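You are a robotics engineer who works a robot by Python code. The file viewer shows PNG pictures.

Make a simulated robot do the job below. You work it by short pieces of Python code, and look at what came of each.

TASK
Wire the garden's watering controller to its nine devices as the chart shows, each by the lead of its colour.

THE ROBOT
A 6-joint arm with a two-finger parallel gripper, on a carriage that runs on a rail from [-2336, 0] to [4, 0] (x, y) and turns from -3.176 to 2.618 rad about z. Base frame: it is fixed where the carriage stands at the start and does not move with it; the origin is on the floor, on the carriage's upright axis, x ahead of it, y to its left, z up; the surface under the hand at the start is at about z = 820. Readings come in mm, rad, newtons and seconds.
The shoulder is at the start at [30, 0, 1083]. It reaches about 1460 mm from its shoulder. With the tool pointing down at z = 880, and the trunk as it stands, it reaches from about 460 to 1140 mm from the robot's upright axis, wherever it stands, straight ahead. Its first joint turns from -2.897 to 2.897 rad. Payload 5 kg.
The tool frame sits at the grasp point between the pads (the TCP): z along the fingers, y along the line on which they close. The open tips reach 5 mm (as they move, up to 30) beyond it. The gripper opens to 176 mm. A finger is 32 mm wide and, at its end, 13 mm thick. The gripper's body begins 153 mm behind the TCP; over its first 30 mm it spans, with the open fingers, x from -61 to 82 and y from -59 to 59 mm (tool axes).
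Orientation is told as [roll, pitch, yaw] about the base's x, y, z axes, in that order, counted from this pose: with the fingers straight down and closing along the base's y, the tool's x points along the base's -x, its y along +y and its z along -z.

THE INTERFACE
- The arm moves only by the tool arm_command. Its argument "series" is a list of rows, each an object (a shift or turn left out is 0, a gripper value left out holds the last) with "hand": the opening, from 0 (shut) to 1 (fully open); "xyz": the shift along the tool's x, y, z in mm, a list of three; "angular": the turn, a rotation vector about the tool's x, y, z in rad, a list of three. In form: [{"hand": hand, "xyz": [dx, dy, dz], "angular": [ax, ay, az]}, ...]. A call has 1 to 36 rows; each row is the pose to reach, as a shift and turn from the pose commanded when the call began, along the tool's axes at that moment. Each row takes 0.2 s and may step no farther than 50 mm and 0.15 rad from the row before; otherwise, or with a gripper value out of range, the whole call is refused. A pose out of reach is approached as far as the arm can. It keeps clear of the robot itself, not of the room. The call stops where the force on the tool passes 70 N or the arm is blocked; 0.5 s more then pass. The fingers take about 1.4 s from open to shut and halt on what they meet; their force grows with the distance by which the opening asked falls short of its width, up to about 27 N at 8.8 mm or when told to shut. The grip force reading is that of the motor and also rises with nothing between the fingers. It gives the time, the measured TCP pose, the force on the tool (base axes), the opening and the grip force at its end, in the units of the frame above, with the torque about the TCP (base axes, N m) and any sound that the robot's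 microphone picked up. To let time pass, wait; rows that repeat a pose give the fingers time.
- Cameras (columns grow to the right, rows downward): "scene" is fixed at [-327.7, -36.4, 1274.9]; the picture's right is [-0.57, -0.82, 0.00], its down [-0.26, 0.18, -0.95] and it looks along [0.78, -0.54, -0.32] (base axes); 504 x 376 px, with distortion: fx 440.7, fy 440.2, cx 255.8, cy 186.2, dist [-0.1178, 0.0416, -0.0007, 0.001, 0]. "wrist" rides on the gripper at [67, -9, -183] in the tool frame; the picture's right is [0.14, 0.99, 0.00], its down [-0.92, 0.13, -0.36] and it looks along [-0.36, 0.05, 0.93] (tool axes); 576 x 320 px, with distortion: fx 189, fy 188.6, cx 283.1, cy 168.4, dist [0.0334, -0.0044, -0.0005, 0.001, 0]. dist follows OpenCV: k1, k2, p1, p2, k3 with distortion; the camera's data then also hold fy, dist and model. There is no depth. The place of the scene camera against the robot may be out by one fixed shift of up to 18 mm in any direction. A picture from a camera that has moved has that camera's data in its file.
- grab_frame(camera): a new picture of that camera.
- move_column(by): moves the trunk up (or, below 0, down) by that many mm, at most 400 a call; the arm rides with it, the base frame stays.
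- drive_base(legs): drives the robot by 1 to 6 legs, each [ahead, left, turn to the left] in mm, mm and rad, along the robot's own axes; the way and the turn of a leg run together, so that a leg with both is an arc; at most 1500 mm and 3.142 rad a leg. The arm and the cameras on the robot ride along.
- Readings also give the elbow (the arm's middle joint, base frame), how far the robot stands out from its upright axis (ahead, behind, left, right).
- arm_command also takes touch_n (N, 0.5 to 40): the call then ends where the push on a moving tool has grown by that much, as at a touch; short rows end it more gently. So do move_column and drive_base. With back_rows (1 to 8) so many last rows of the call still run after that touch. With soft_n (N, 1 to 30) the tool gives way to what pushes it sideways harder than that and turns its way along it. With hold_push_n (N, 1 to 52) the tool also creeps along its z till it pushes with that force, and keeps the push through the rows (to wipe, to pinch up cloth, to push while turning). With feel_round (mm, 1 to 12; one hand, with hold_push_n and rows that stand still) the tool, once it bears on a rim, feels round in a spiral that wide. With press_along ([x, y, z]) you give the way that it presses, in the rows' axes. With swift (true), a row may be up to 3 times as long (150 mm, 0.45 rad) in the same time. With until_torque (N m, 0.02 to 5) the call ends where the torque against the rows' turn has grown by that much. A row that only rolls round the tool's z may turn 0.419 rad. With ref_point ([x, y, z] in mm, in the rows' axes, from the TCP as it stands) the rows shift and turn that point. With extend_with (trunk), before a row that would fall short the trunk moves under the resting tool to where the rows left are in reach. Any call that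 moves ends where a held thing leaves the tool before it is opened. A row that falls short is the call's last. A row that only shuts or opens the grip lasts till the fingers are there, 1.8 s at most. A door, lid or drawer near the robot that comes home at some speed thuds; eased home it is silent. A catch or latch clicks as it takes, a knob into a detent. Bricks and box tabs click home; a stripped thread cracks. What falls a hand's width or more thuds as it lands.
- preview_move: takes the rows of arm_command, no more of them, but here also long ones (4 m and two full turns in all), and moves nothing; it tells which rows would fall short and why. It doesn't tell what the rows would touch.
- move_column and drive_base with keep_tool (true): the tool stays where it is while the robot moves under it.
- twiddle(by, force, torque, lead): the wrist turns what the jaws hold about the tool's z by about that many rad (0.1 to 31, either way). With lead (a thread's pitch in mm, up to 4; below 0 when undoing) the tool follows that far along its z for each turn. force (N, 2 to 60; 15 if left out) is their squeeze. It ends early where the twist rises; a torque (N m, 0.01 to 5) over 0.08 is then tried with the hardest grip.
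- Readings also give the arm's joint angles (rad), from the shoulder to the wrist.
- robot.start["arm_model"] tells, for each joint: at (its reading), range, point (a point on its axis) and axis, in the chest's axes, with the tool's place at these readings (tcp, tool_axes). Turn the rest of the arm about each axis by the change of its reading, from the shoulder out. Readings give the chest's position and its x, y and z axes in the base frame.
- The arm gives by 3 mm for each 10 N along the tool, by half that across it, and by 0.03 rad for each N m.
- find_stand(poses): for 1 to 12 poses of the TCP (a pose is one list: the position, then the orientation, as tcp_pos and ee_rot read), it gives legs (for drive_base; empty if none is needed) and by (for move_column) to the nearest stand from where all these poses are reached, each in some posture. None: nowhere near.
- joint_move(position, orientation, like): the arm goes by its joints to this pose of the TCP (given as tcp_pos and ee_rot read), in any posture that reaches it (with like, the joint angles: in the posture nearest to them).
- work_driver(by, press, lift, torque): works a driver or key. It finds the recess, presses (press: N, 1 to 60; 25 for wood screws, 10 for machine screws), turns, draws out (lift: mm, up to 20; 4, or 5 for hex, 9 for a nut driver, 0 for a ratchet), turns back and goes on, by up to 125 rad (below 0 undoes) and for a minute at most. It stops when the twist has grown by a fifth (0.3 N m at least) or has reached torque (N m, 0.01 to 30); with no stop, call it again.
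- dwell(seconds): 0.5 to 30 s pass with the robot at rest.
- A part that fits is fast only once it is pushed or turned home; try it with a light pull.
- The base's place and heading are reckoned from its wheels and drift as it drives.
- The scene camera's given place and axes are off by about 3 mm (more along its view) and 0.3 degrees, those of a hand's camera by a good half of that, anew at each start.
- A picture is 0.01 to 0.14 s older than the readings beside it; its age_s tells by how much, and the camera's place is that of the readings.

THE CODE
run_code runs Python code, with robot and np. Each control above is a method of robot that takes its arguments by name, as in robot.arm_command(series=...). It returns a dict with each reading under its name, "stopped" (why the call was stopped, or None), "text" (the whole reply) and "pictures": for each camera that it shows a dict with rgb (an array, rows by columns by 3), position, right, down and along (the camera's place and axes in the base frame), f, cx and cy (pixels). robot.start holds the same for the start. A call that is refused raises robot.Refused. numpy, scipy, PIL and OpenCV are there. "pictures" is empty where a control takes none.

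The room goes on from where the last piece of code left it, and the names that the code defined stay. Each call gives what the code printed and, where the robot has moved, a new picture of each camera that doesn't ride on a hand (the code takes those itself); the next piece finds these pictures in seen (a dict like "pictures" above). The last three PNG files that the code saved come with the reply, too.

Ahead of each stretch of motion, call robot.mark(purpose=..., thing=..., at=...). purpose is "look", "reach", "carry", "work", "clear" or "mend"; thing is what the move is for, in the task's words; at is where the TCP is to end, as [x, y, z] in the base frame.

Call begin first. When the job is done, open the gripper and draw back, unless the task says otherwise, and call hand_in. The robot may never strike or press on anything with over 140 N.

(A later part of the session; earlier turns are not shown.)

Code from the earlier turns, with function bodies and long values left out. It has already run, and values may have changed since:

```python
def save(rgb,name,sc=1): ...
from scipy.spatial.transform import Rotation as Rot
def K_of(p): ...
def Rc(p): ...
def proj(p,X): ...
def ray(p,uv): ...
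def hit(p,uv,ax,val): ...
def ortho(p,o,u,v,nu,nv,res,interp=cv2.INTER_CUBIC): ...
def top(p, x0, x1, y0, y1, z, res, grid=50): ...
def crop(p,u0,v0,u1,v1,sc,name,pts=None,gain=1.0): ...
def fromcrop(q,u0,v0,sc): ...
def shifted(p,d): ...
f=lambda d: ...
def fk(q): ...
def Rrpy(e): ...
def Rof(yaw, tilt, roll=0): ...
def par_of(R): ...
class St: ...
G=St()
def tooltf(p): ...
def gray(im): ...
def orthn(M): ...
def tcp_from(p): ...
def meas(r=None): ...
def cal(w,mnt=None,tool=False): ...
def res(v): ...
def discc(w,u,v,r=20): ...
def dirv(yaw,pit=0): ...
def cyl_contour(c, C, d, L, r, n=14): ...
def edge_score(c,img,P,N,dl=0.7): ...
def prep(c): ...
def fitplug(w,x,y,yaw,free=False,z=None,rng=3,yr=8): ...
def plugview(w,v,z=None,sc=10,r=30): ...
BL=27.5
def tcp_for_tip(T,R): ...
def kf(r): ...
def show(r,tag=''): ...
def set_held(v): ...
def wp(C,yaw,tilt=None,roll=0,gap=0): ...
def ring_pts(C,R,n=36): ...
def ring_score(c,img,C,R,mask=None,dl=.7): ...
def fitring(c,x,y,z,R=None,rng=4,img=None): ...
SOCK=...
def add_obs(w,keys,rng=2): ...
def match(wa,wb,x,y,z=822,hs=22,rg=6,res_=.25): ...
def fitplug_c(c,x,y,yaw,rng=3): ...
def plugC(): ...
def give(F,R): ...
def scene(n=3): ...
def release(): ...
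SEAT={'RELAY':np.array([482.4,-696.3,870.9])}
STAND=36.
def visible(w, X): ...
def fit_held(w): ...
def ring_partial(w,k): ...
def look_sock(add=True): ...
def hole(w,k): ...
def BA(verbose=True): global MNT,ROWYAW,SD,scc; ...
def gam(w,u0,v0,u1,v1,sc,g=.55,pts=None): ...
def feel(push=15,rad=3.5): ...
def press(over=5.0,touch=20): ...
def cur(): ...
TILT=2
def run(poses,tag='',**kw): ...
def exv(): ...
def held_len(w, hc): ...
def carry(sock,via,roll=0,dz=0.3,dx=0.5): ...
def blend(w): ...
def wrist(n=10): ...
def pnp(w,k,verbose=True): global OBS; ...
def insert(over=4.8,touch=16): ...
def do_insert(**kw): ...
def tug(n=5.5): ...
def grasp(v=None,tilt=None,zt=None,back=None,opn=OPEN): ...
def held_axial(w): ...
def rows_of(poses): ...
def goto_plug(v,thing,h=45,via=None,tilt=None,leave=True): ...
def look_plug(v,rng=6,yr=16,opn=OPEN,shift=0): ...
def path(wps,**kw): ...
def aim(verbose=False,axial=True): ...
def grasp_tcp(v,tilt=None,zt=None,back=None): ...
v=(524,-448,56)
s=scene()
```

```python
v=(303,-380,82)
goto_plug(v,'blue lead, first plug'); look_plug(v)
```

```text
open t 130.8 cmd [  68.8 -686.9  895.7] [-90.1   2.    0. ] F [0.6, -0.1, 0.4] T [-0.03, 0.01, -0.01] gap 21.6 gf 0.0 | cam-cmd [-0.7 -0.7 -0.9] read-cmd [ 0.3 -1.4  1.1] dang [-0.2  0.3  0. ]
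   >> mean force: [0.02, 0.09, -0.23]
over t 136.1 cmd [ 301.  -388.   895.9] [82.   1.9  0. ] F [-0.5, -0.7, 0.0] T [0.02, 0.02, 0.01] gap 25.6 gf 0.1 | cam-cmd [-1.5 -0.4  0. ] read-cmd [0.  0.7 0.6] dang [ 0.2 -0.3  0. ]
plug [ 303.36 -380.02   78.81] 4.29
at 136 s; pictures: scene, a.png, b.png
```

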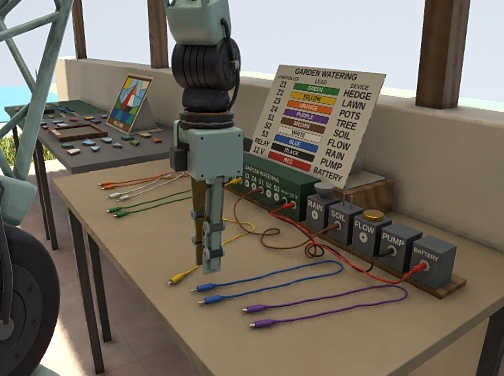

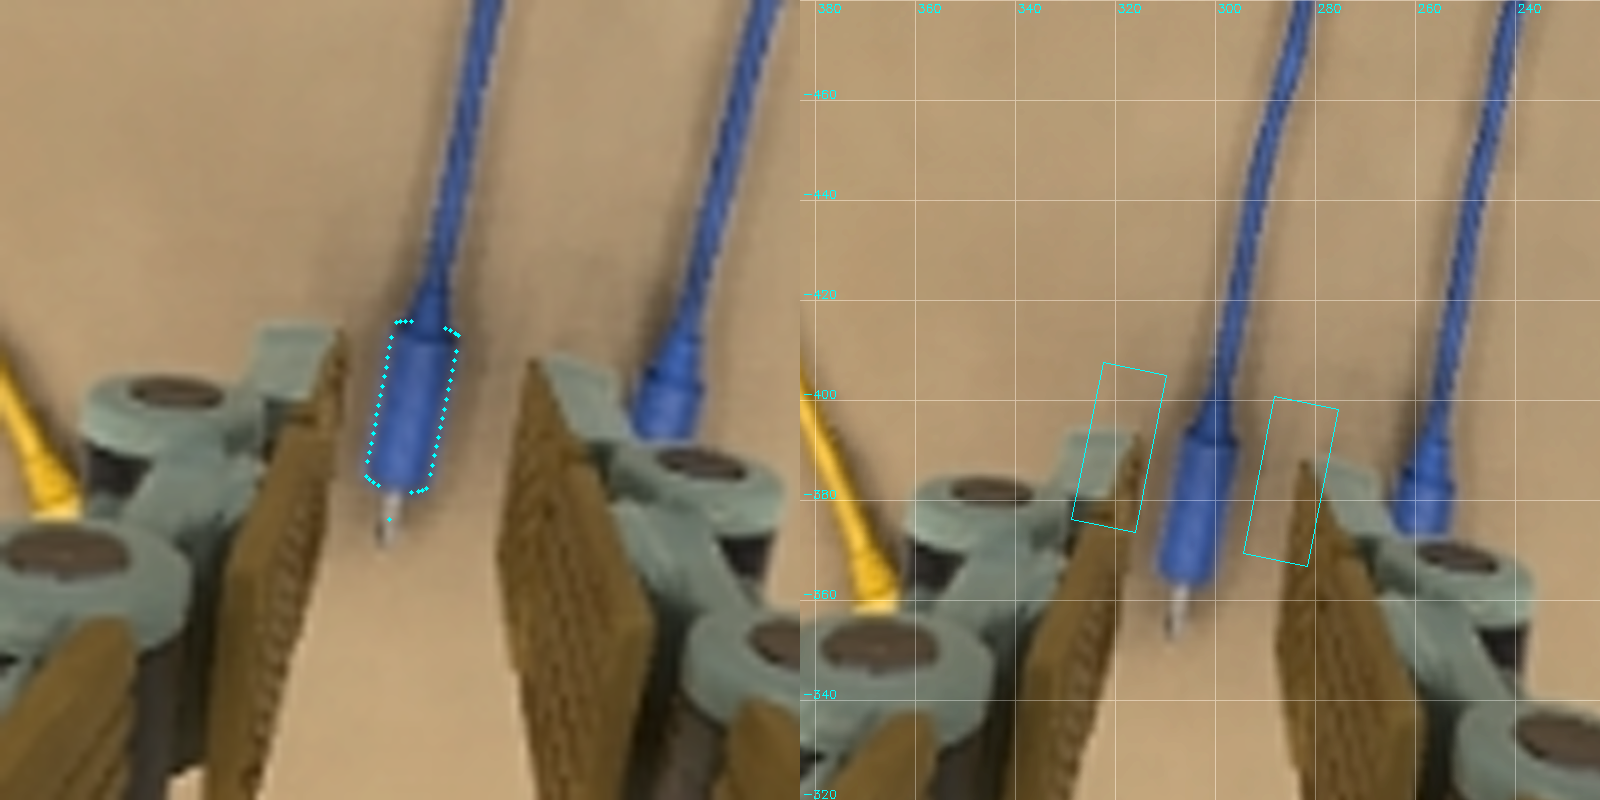

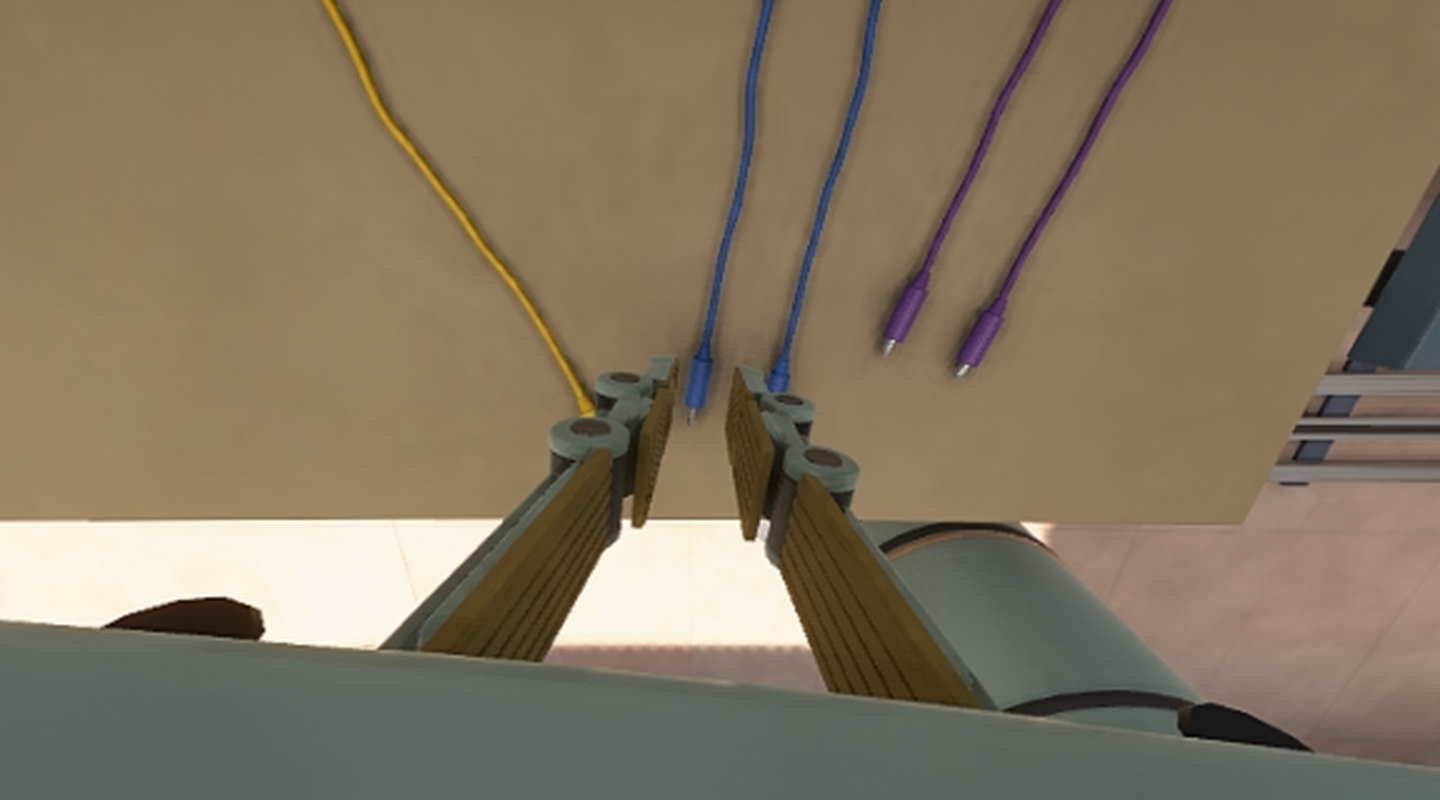

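```python
def carry(sock,via,roll=0,dz=0.9,dx=0.5,app=(0,34,12),lift=45):
    S=SOCK[sock]; G.sock=sock; G.roll=roll; c=cur(); C=plugC(); yaw=-90.; sg=np.sign(c[3]-yaw)
    end=S+[dx,STAND,dz]
    W=[wp(C+[0,-2,lift],c[3]-4*sg,G.tilt,c[5])]+[wp(q[:3],q[3],G.tilt,q[4] if len(q)>4 else 0) for q in via]+[wp(end+app,yaw+2*sg,G.tilt,roll),wp(end,yaw,G.tilt,roll)]
    P=path(W,vmax=46,amax=0.145,ramp=3)
    print(len(P)); pv=robot.preview_move(series=rows_of(P))['text']
    assert 'every row is in reach' in pv,pv
    robot.mark(purpose='carry',thing=G.thing+' to '+sock,at=W[-1][:3])
    run(P,'carry'); G.w=wrist(); return G.w
if grasp():
    carry('RAIN',[(345,-510,935,-5)],app=(0,24,28)); aim()
    s=scene(); crop(s,170,170,480,320,5,'c.png',gain=1.3)
```

```text
down t 137.5 cmd [ 302.8 -387.9  850.3] [78.8  2.   0. ] F [0.0, -0.6, -0.2] T [0.0, 0.0, 0.01] gap 21.8 gf 0.1 | cam-cmd [ 1.2  0.1 -0.4] read-cmd [0.8 0.7 0.4] dang [ 0.1 -0.2  0.1]
shut t 138.2 cmd [ 303.1 -387.9  850.3] [78.8  1.9  0. ] F [0.3, 0.3, -0.3] T [-0.02, -0.02, -0.01] gap 12.0 gf 26.4 | cam-cmd [ 0.9 -0.1 -0.4] read-cmd [0.5 0.6 0.4] dang [ 0.1 -0.1  0. ]
   >> mean force: [0.05, -0.43, -0.1]
held [-7.38  0.   24.71] [0.83 0.46]
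25
carry t 143.6 cmd [ 367.8 -666.   896.1] [-90.   2.  -0.] F [0.0, -0.2, 0.1] T [0.04, 0.03, -0.05] gap 12.0 gf 26.5 | cam-cmd [-1.7  0.5 -0.1] read-cmd [-0.4  1.   0.8] dang [ 0.1 -0.2 -0.1]
axial shift 0.7 ends (front,rear) [0.73 0.7 ]
rings ['Z1', 'Z3', 'Z4', 'S2', 'S3', 'FLOW', 'RAIN'] view shift [ 0.024   0.0674  1.0407 -0.0005 -0.0008 -0.0011] rms 0.46
hole - pin (ray) [  1.12 -11.88  -2.85] (rings) [  0.98 -11.83  -2.41] (commanded) [  0.35 -11.36  -1.15]
shift [ 1.05  0.   -1.45] dy 0.47
at 144 s; pictures: scene, a.png, b.png, c.png
```

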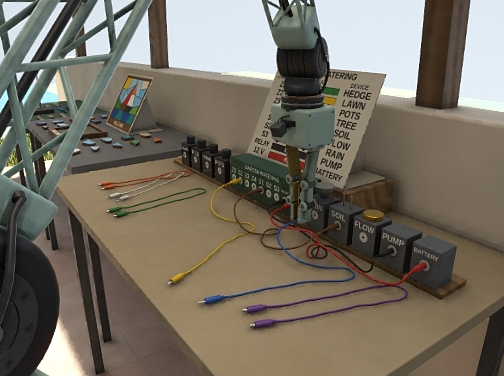

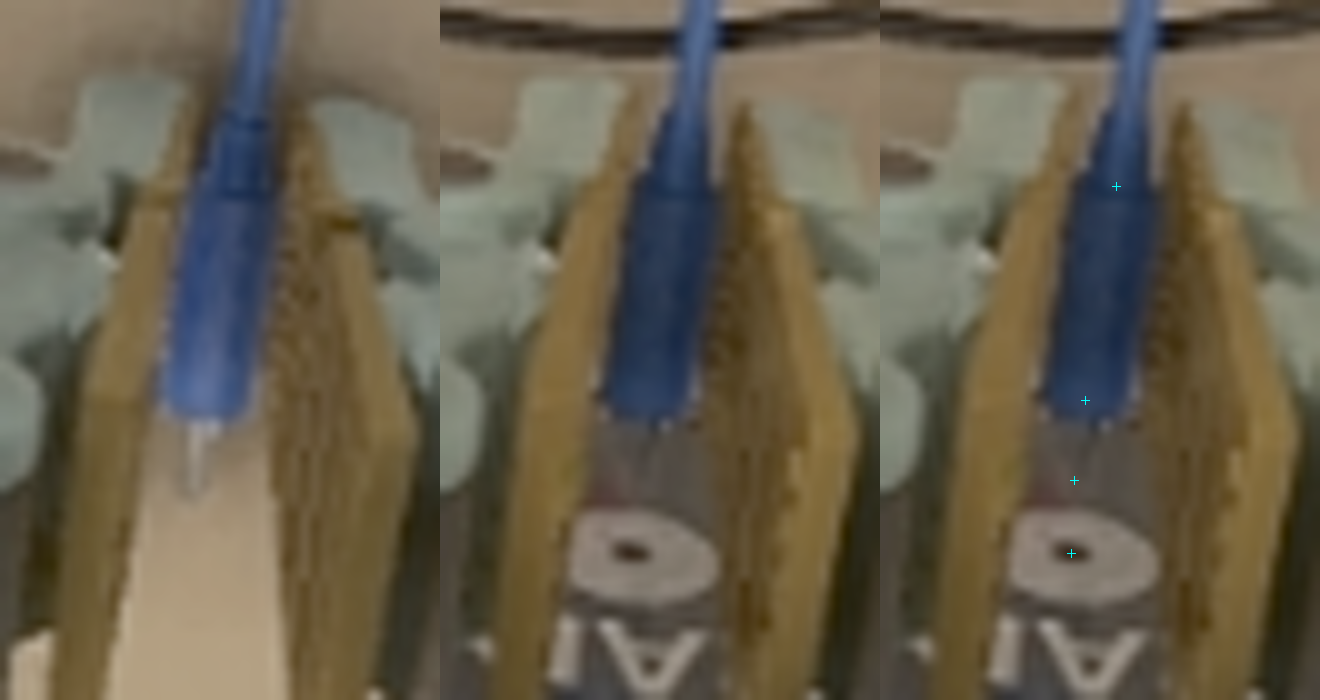

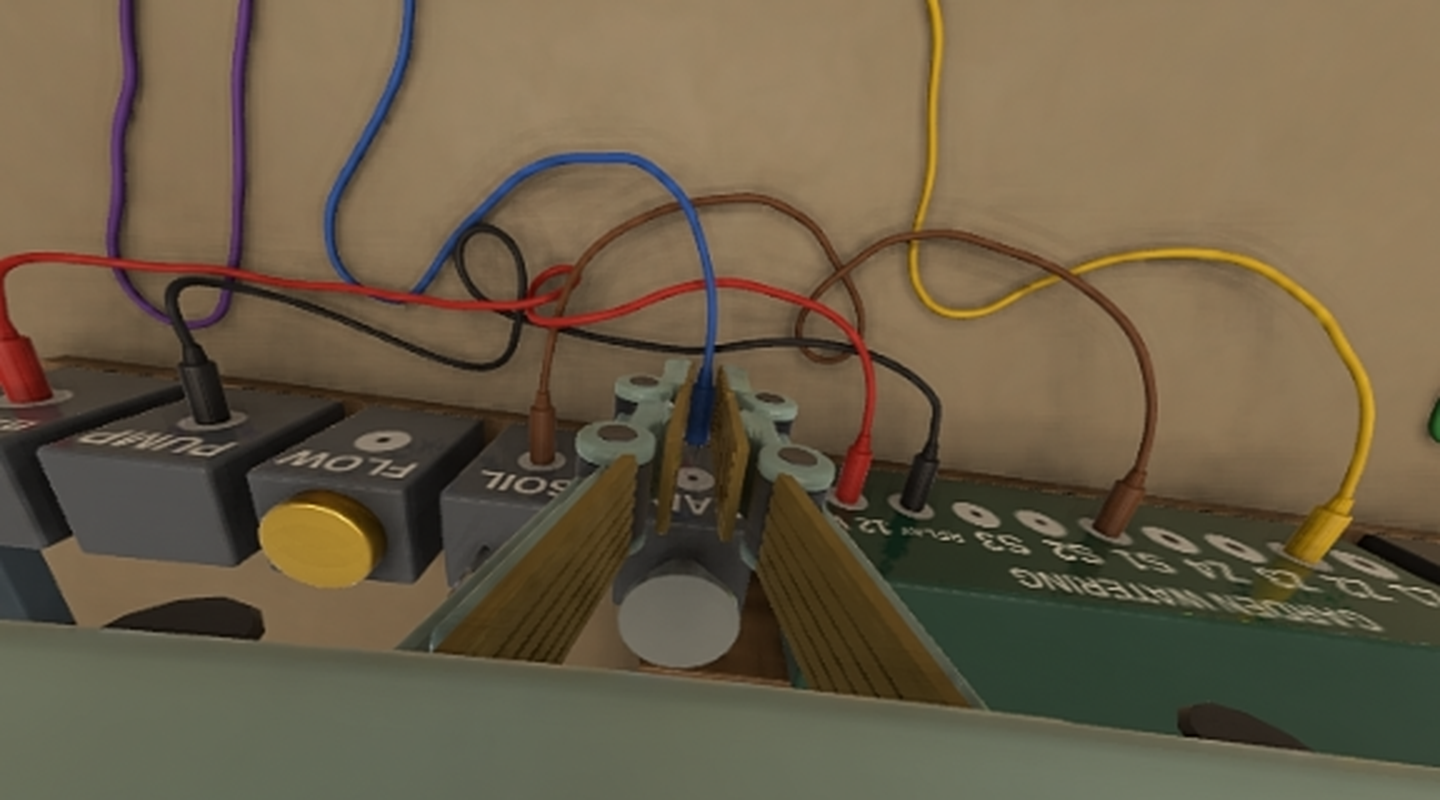

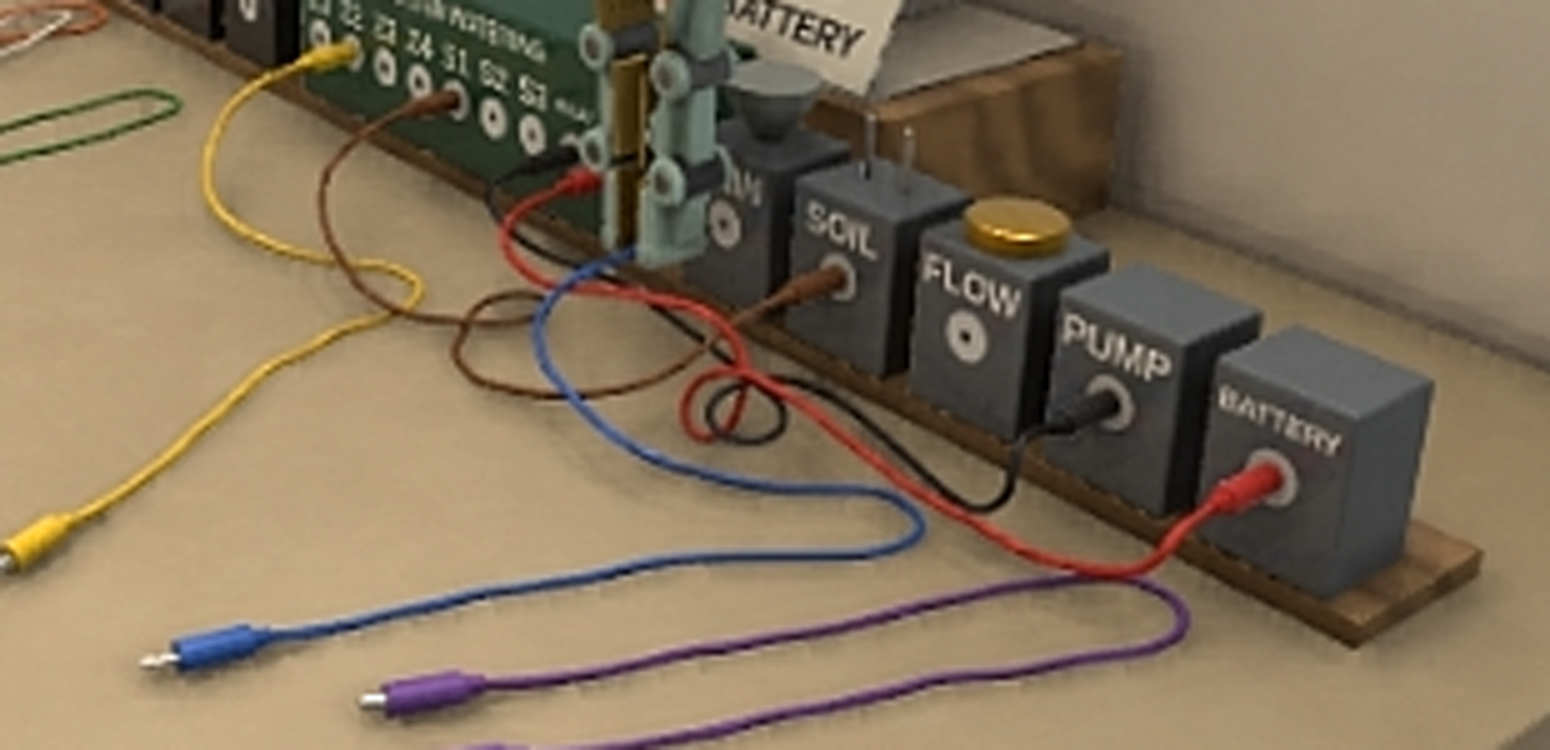

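```python
G.d[2]=-1.3
do_insert()
```

```text
push t 145.5 cmd [ 368.3 -675.1  894.1] [-90.    1.8  -0.2] F [0.0, 0.8, 2.6] T [-0.02, 0.02, -0.01] gap 11.5 gf 26.9 | cam-cmd [ 0.1 -0.1  1.4] read-cmd [-0.1  0.6  0.1] dang [0. 0. 0.]
   >> stopped in row 7: the force on the tool changed by as much as was asked; the commanded pose now lies on the row's line, as far along as the tool got
plug - socket [ 0.1 27.3 -0.1]
at 146 s; pictures: scene, a.png, b.png
```

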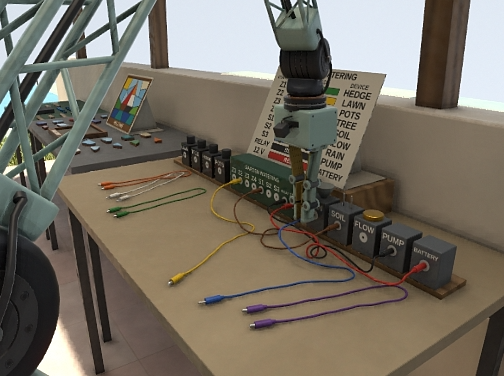

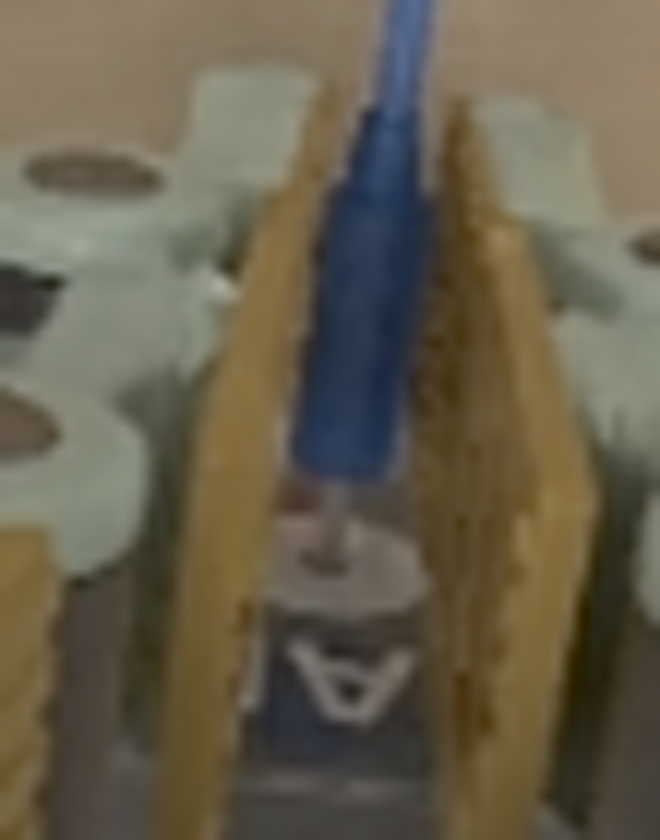

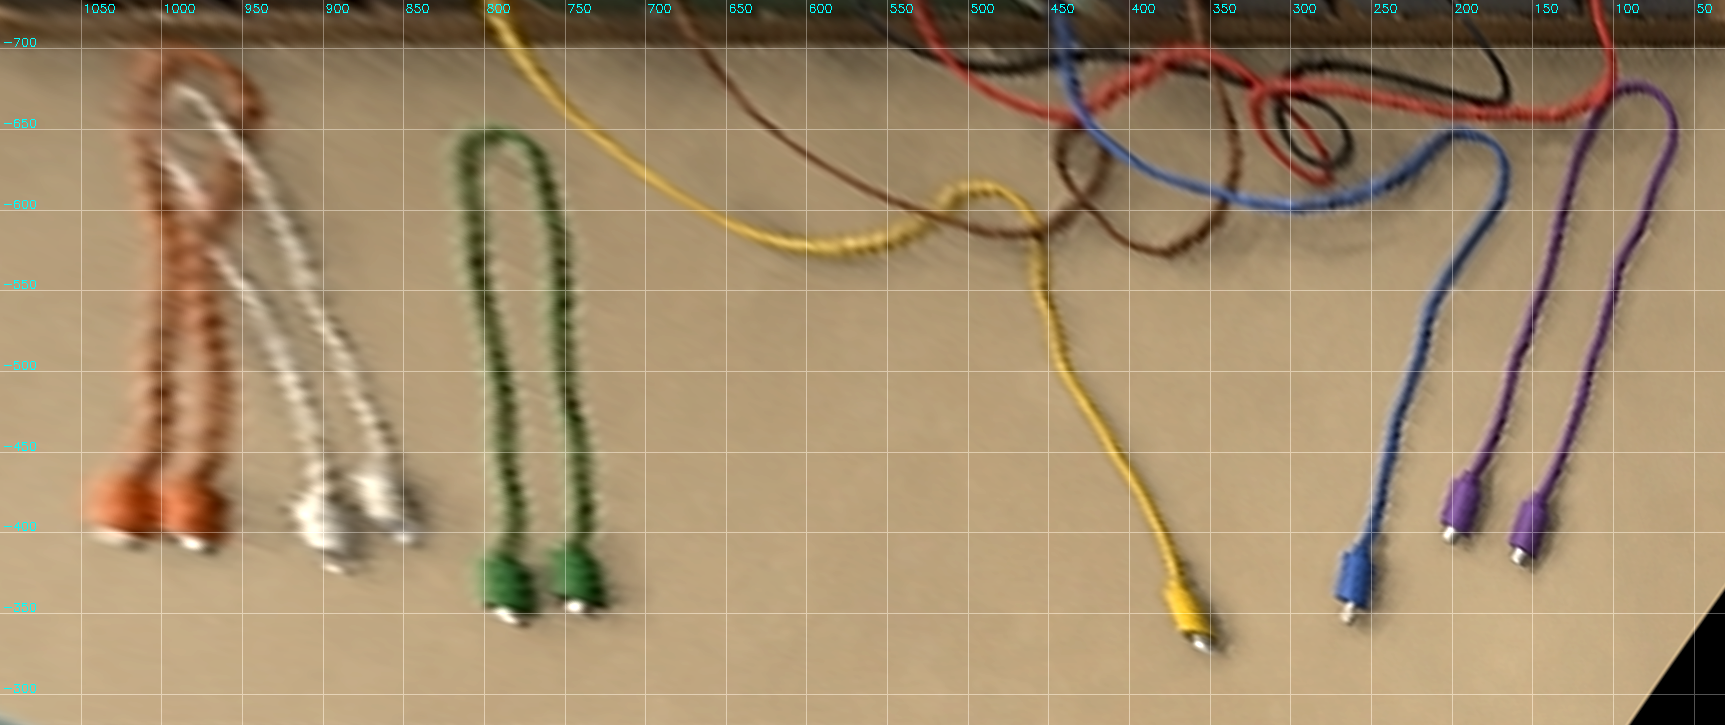

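```python
def press(d,over=4.8,touch=17,dy=0):
    k=G.sock; C=plugC(); L=C[1]+dy-(SOCK[k][1]+14.3)+over; n=int(np.ceil(L/1.8))
    robot.mark(purpose='work',thing=G.thing+' into '+k,at=list(G.p+d+[0,-L+over,0]))
    r=run([(G.p+d,G.R.copy(),0)]+[(G.p+d+[0,-L*i/n,0],G.R.copy(),0) for i in range(1,n+1)],'push',touch_n=touch)
    F=np.array(r['force']); print('plug - socket',(plugC()+give(F,G.R)+[0,.04*F[1],0]-SOCK[k]).round(1)); return 'snap' in r['text'] or 'click' in r['text']
if press(np.array([-.1,0,1.1])): tug()
else: w=wrist(); save(gam(w,250,138,305,208,12,.7),'a.png')
```

```text
push t 148.1 cmd [ 368.6 -692.6  894.8] [-90.    1.8  -0.2] F [-2.1, 16.8, 3.2] T [0.37, 0.01, -0.07] gap 11.5 gf 26.5 | cam-cmd [0.7 4.6 0.7] read-cmd [-0.1  5.5 -0.4] dang [-0.1 -0.9 -0. ]
   >> heard: snap
plug - socket [-0.2 15.2  0.8]
pull t 148.8 cmd [ 368.2 -684.4  895.5] [-90.    1.8  -0.2] F [-0.1, -6.8, -3.7] T [-0.01, 0.04, -0.04] gap 11.5 gf 26.2 | cam-cmd [ 0.  -1.4 -0.8] read-cmd [ 0.1 -2.2 -1.5] dang [ 0.1 -0.1  0.3]
plug - socket [-0.1 15.7 -0.6]
HOLDS
at 149 s; pictures: scene, a.png
```

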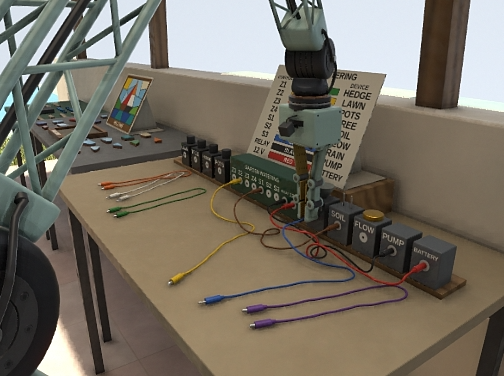

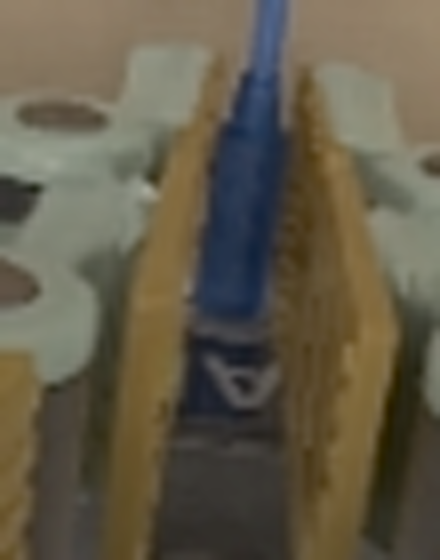

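```python
_aim=aim
def aim(**kw):
    _aim(**kw); up=-G.R[:,2]*[1,0,1]; G.d=G.d+0.35*up/np.linalg.norm(up); print('used',G.d.round(2))
tug.__defaults__=(7.2,)
v=(259,-371,82)
goto_plug(v,'blue lead, second plug'); look_plug(v)
```

```text
open t 149.8 cmd [ 368.9 -685.2  895.1] [-90.    1.8  -0.2] F [0.2, 0.6, -0.1] T [0.03, -0.02, -0.02] gap 21.7 gf 0.0 | cam-cmd [ 1.4 -2.2  0.1] read-cmd [ 1.4 -0.9 -1.8] dang [0.  0.1 0.1]
   >> mean force: [-0.47, -0.44, 0.1]
over t 155.0 cmd [ 258.4 -379.   895.1] [82.   2.  -0.1] F [0.1, 0.0, 0.6] T [-0.04, -0.04, 0.02] gap 25.7 gf 0.1 | cam-cmd [ 1.2 -0.7 -0.8] read-cmd [-0.   0.8  0. ] dang [ 0.2 -0.2 -0.6]
plug [ 260.38 -370.94   78.88] 4.22
at 155 s; pictures: scene, a.png, b.png
```

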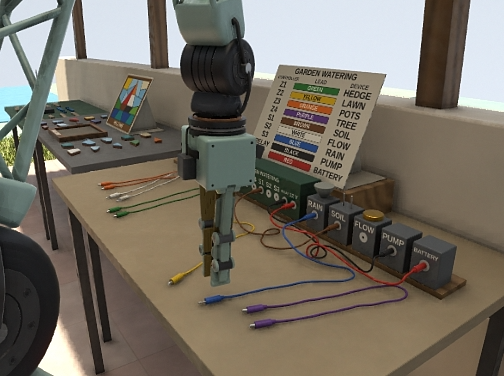

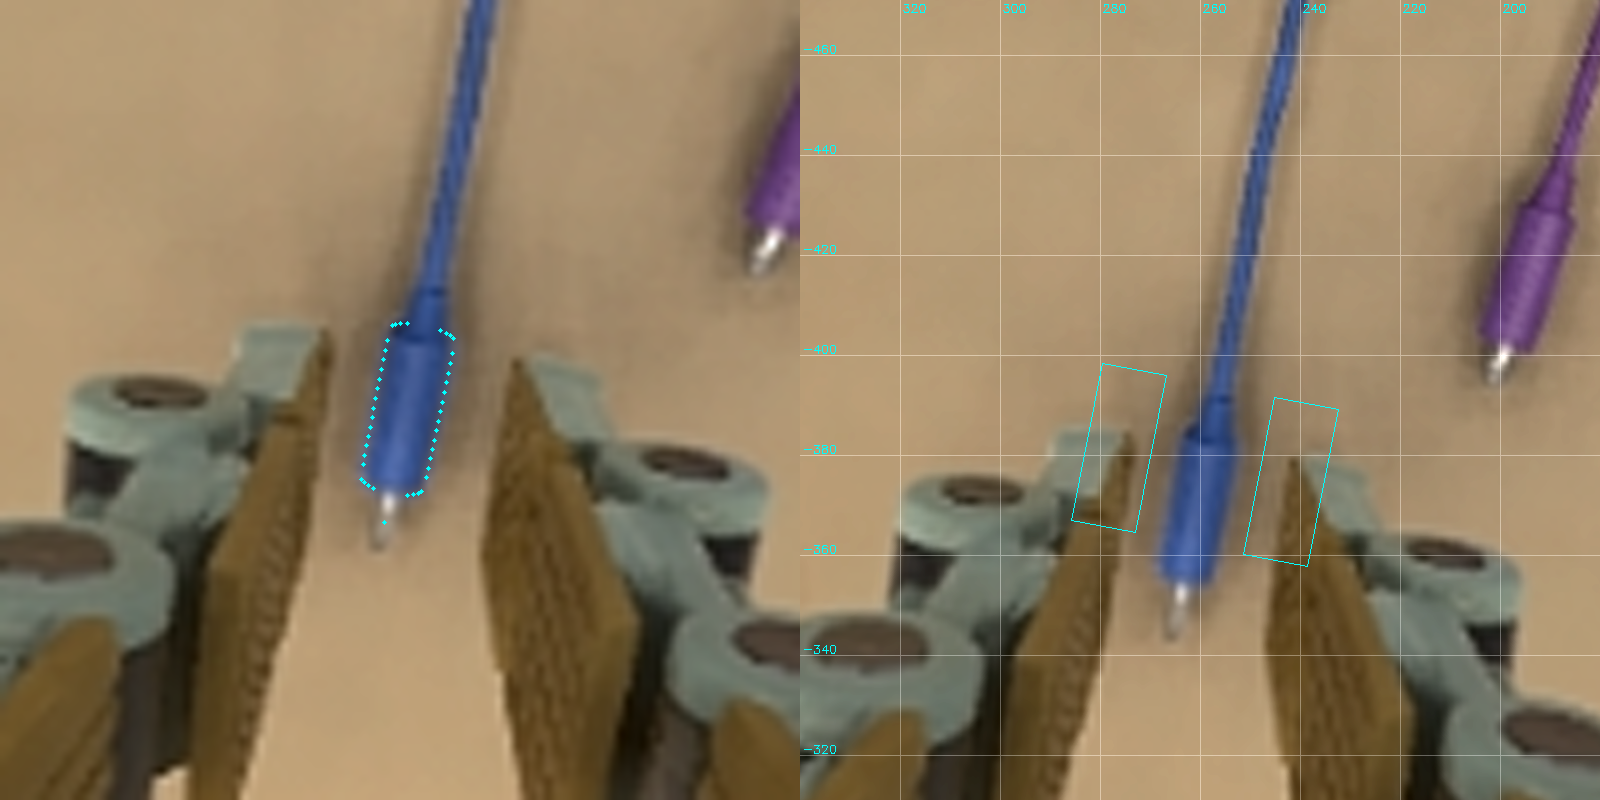

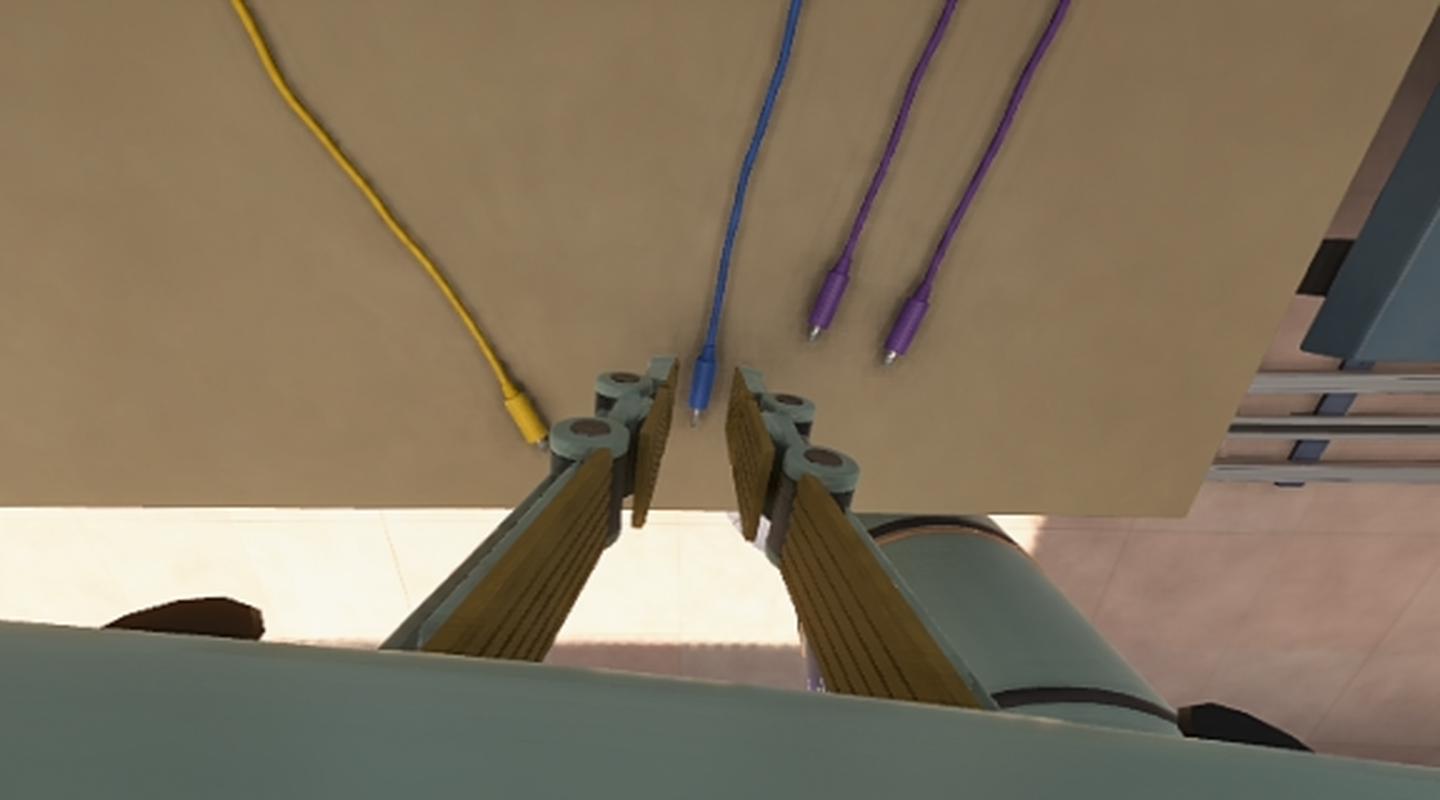

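```python
def can(v,tilt=None):
    tilt=TILT if tilt is None else tilt
    t=robot.preview_move(series=rows_of([(grasp_tcp(v,tilt),Rof(v[2],tilt),22)]))['text']; print(t); return 'every row is in reach' in t
if can(G.v) and grasp():
    carry('S3',[(400,-470,945,0)],app=(0,28,22)); aim()
    s=scene(); crop(s,170,170,480,320,5,'c.png',gain=1.3)
```

```text
every row is in reach
down t 156.2 cmd [ 258.5 -379.   850.7] [78.9  2.   0. ] F [0.2, 0.1, -0.5] T [0.01, 0.04, -0.01] gap 21.8 gf 0.1 | cam-cmd [0.1 0.5 0.3] read-cmd [ 0.2 -0.3  0.3] dang [ 0.1 -0.1  0.1]
shut t 157.0 cmd [ 258.6 -379.   850.9] [78.9  1.9  0. ] F [0.2, 0.6, 0.3] T [0.02, -0.02, 0.02] gap 12.2 gf 26.4 | cam-cmd [0.8 0.1 0.1] read-cmd [-0.  -0.   0.6] dang [ 0.1 -0.2 -0. ]
   >> mean force: [0.11, 0.02, 0.05]
held [-7.39  0.   24.7 ] [-0.04 -0.17]
25
carry t 162.5 cmd [ 515.  -667.2  895.5] [-90.   2.   0.] F [-0.3, 0.2, -0.7] T [-0.02, 0.0, -0.01] gap 12.2 gf 26.5 | cam-cmd [-1.2 -0.3 -0.1] read-cmd [-0.4 -0.3 -0.4] dang [-0.1  0.1  0.1]
axial shift -0.1 ends (front,rear) [-0.37  0.01]
rings ['HEDGE', 'POTS', 'Z1', 'Z3', 'Z4', 'S3'] view shift [-1.0317 -0.3189  0.4534 -0.0006 -0.0022 -0.0007] rms 0.55
hole - pin (ray) [  1.85 -10.75  -1.98] (rings) [  1.81 -10.3   -0.93] (commanded) [  0.56 -10.94  -0.58]
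shift [ 1.84  0.   -0.34] dy -0.64
used [1.84 0.   0.01]
at 162 s; pictures: scene, a.png, b.png, c.png
```

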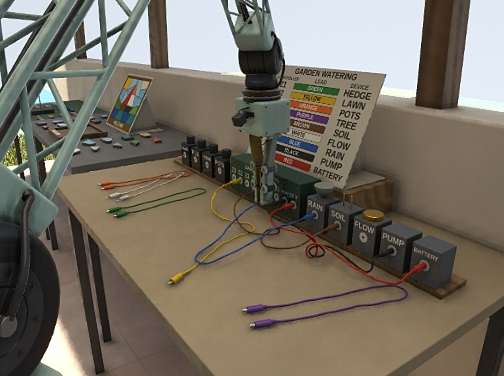

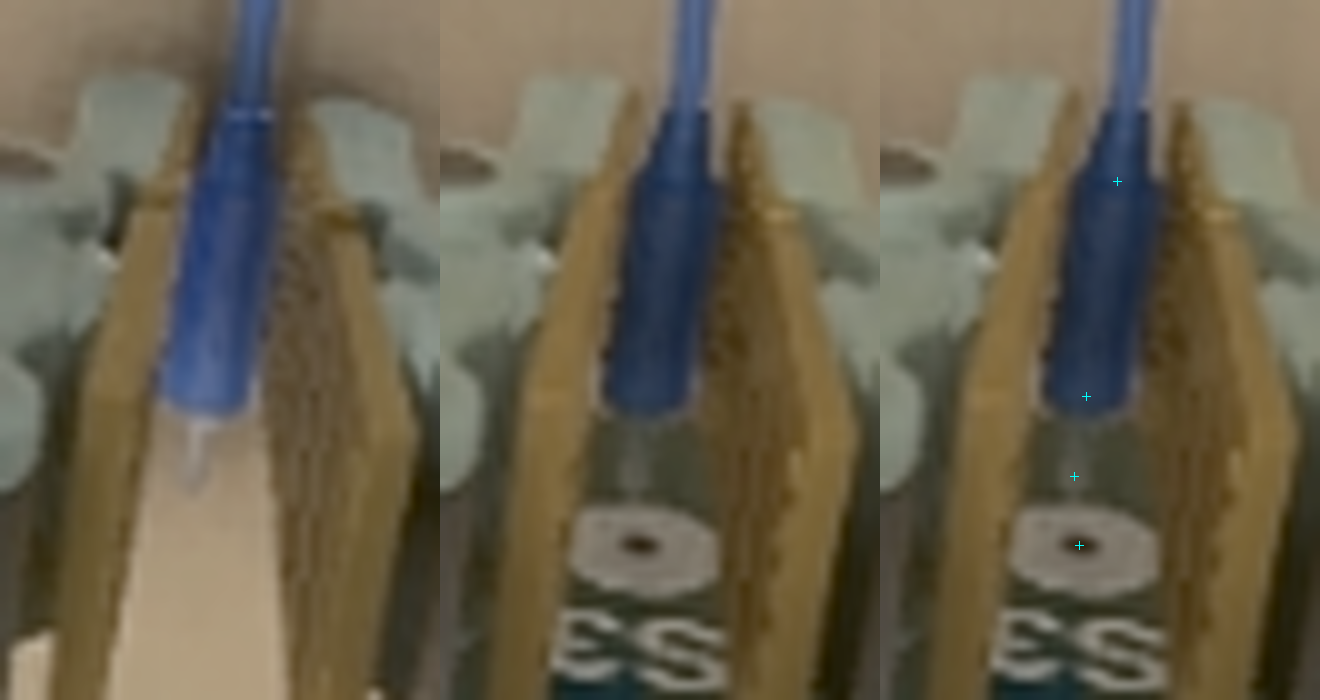

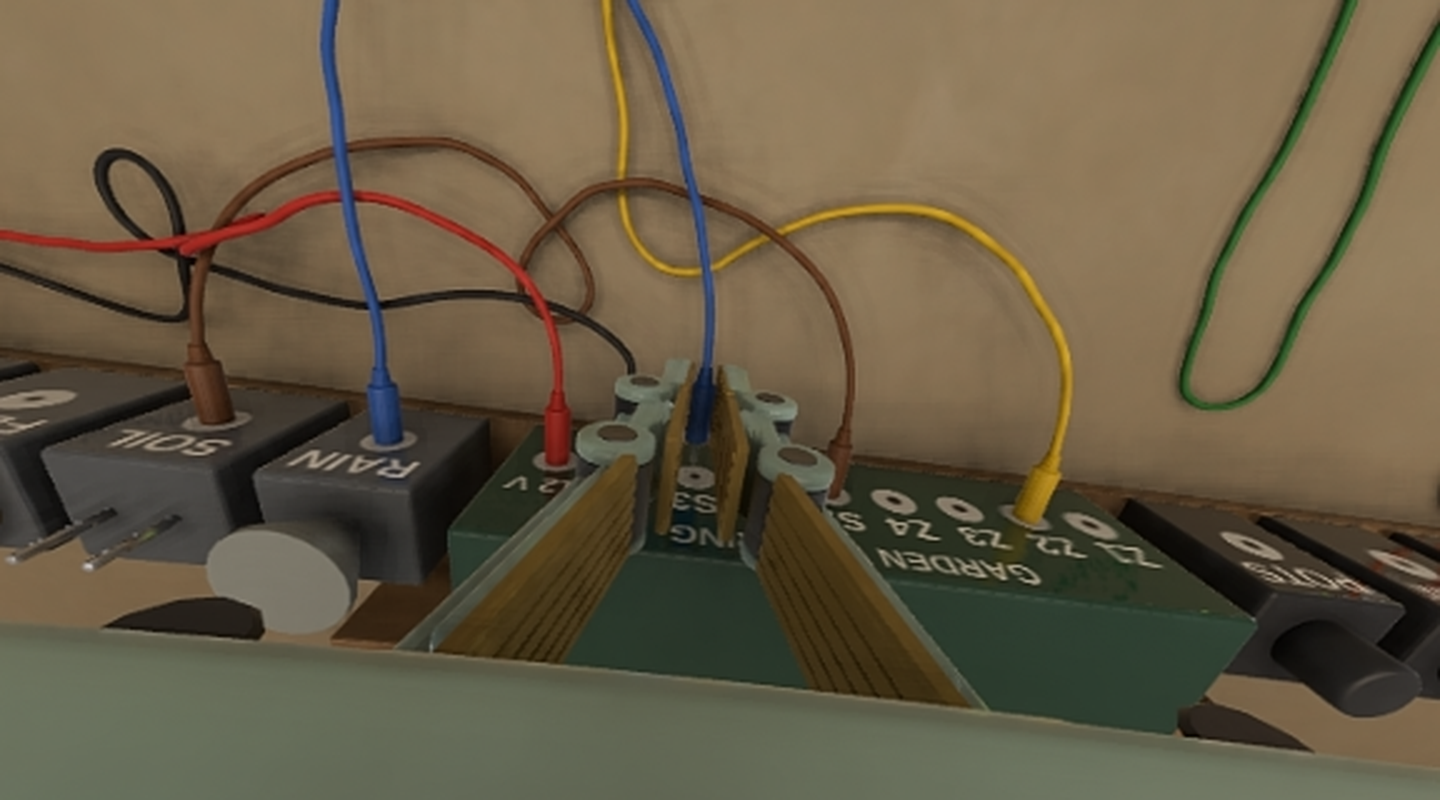

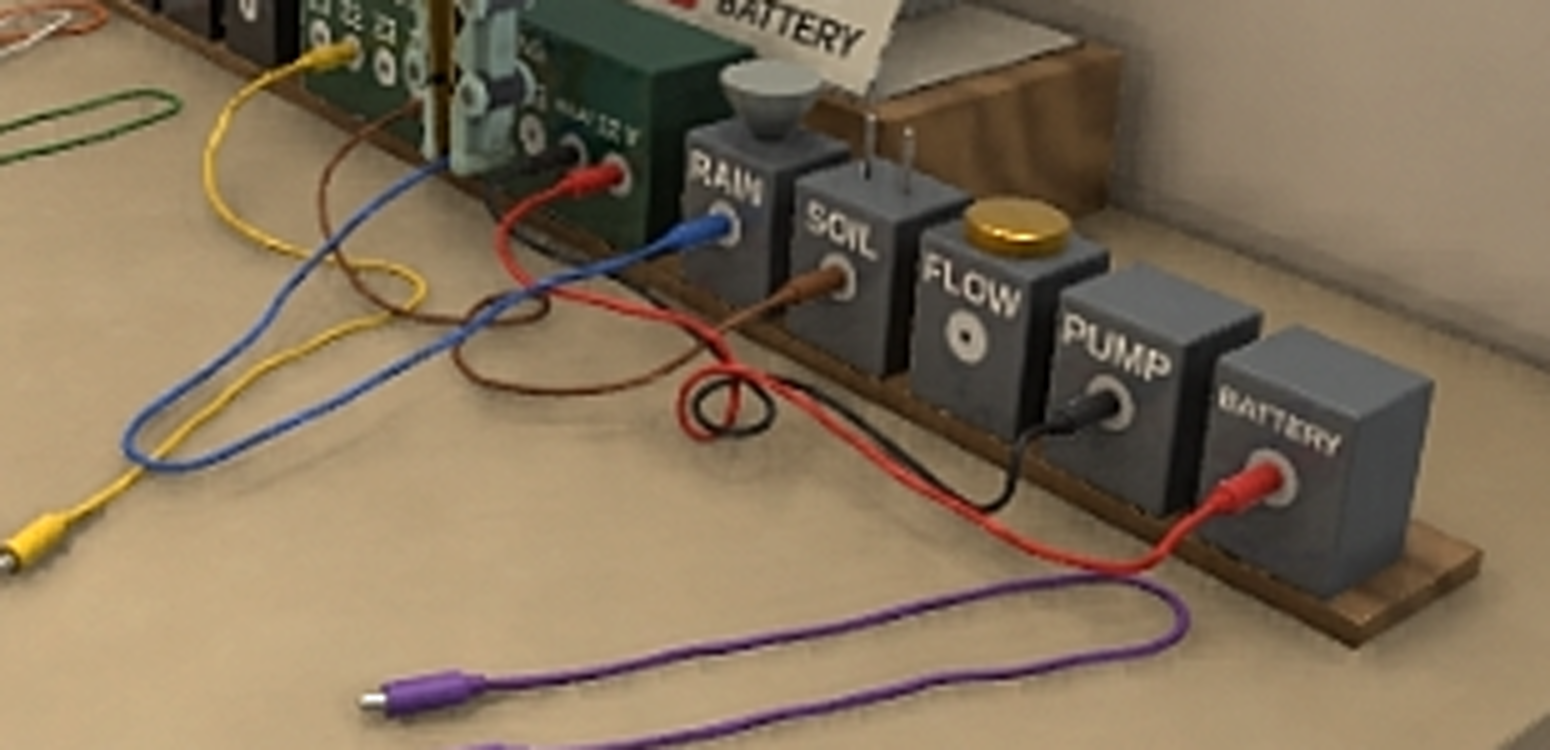

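```python
def aim(verbose=False,axial=True):
    w=G.w; k=G.sock; c=cal(w)
    if axial: held_axial(w)
    d,u=pnp(w,k,verbose); Rd=Rot.from_rotvec(d[3:]).as_matrix()
    tip=w['tcp']+w['R']@(G.hc+G.hd*(BL/2+11)); tipc=c['position']+d[:3]+Rd@(tip-c['position'])
    X=hit(c,u,1,SOCK[k][1])[0]; e=SOCK[k]-tipc; em=SOCK[k]-(G.p+G.R@(G.hc+G.hd*(BL/2+11)))
    print('hole - pin (ray)',(X-tip).round(2),'(rings)',e.round(2),'(commanded)',em.round(2))
    side=G.R[:,1]*np.sign(G.R[0,1]); up=np.array([-side[2],0,side[0]])
    G.d=side*(.5*((X-tip)@side+e@side)/2+.5*(em@side+.4))+up*(.45*(e@up)+.55*(em@up)+.75); G.d[1]=0; G.dy=em[1]-e[1]; print('shift',G.d.round(2),'dy',round(G.dy,2))
    pts=proj(c,[X,tip,w['tcp']+w['R']@(G.hc-G.hd*BL/2),w['tcp']+w['R']@(G.hc+G.hd*BL/2)])
    save(np.hstack([gam(G.wg,258,136,302,206,10,.7),gam(w,258,136,302,206,10,.7),gam(w,258,136,302,206,10,.7,pts=pts)]),'a.png'); save(w['rgb'],'b.png',2.5)
G.d=np.array([1.4,0,0.05])
do_insert()
```

```text
push t 165.3 cmd [ 515.6 -688.   896.2] [-90.2   1.4   0.1] F [1.0, 1.2, 3.2] T [0.04, 0.13, -0.01] gap 12.2 gf 26.5 | cam-cmd [0.6 0.2 1. ] read-cmd [-0.1  0.6  0.9] dang [0. 0. 0.]
   >> heard: snap
   >> stopped in row 10: the force on the tool changed by as much as was asked; the commanded pose now lies on the row's line, as far along as the tool got
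plug - socket [ 0.3 15.6  2.2]
pull t 166.0 cmd [ 515.6 -686.2  896.8] [-90.2   1.6   0.1] F [-0.8, -0.7, -0.4] T [0.01, 0.02, -0.02] gap 12.2 gf 26.7 | cam-cmd [-0.2 -0.4 -0.1] read-cmd [-0.1 -0.8 -0.1] dang [-0.   0.6  0. ]
plug - socket [-0.1 16.6  1.6]
at 166 s; pictures: scene, a.png, b.png
```

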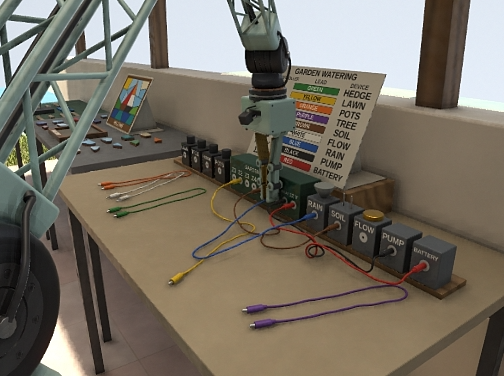

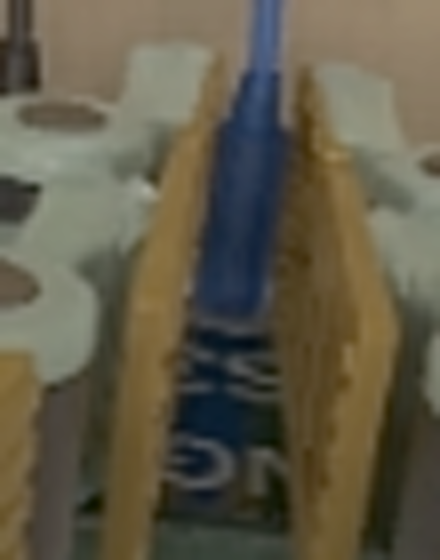

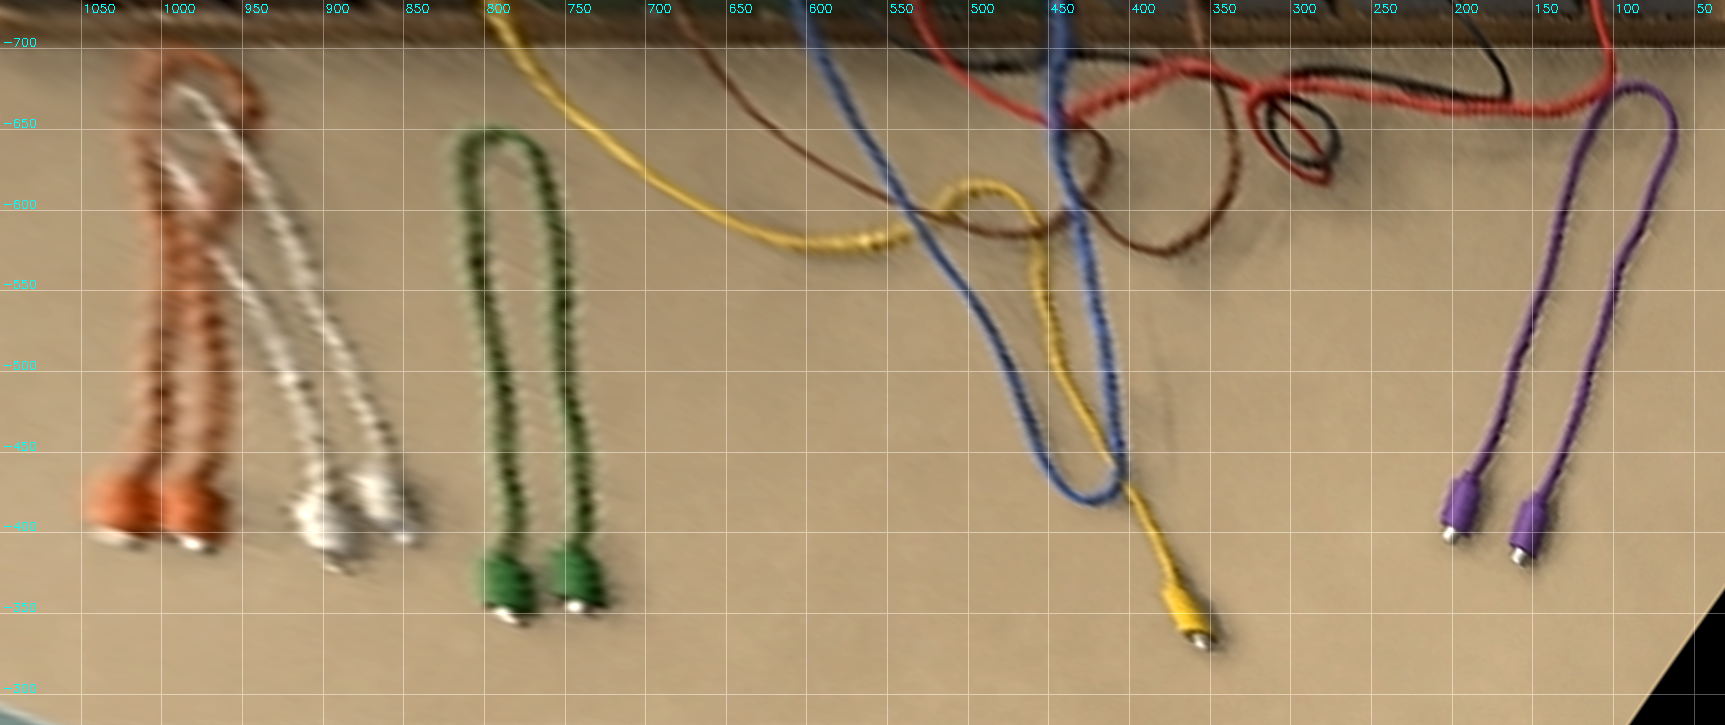

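```python
p=G.p+[0,1.2,0]
r=run([(p,G.R.copy(),0)]*3,'pull')
w=wrist(); save(np.hstack([gam(G.ws,258,150,302,206,12,.7),gam(w,258,150,302,206,12,.7)]),'a.png')
```

```text
pull t 166.7 cmd [ 515.8 -684.9  896.9] [-90.2   1.6   0.1] F [-2.1, -7.5, -2.2] T [-0.06, 0.04, -0.01] gap 12.2 gf 26.6 | cam-cmd [ 0.3 -2.  -0.3] read-cmd [-0.3 -2.  -0.2] dang [-0.   0.8 -0. ]
   >> mean force: [-0.75, -7.09, -2.87]
at 167 s; pictures: scene, a.png
```

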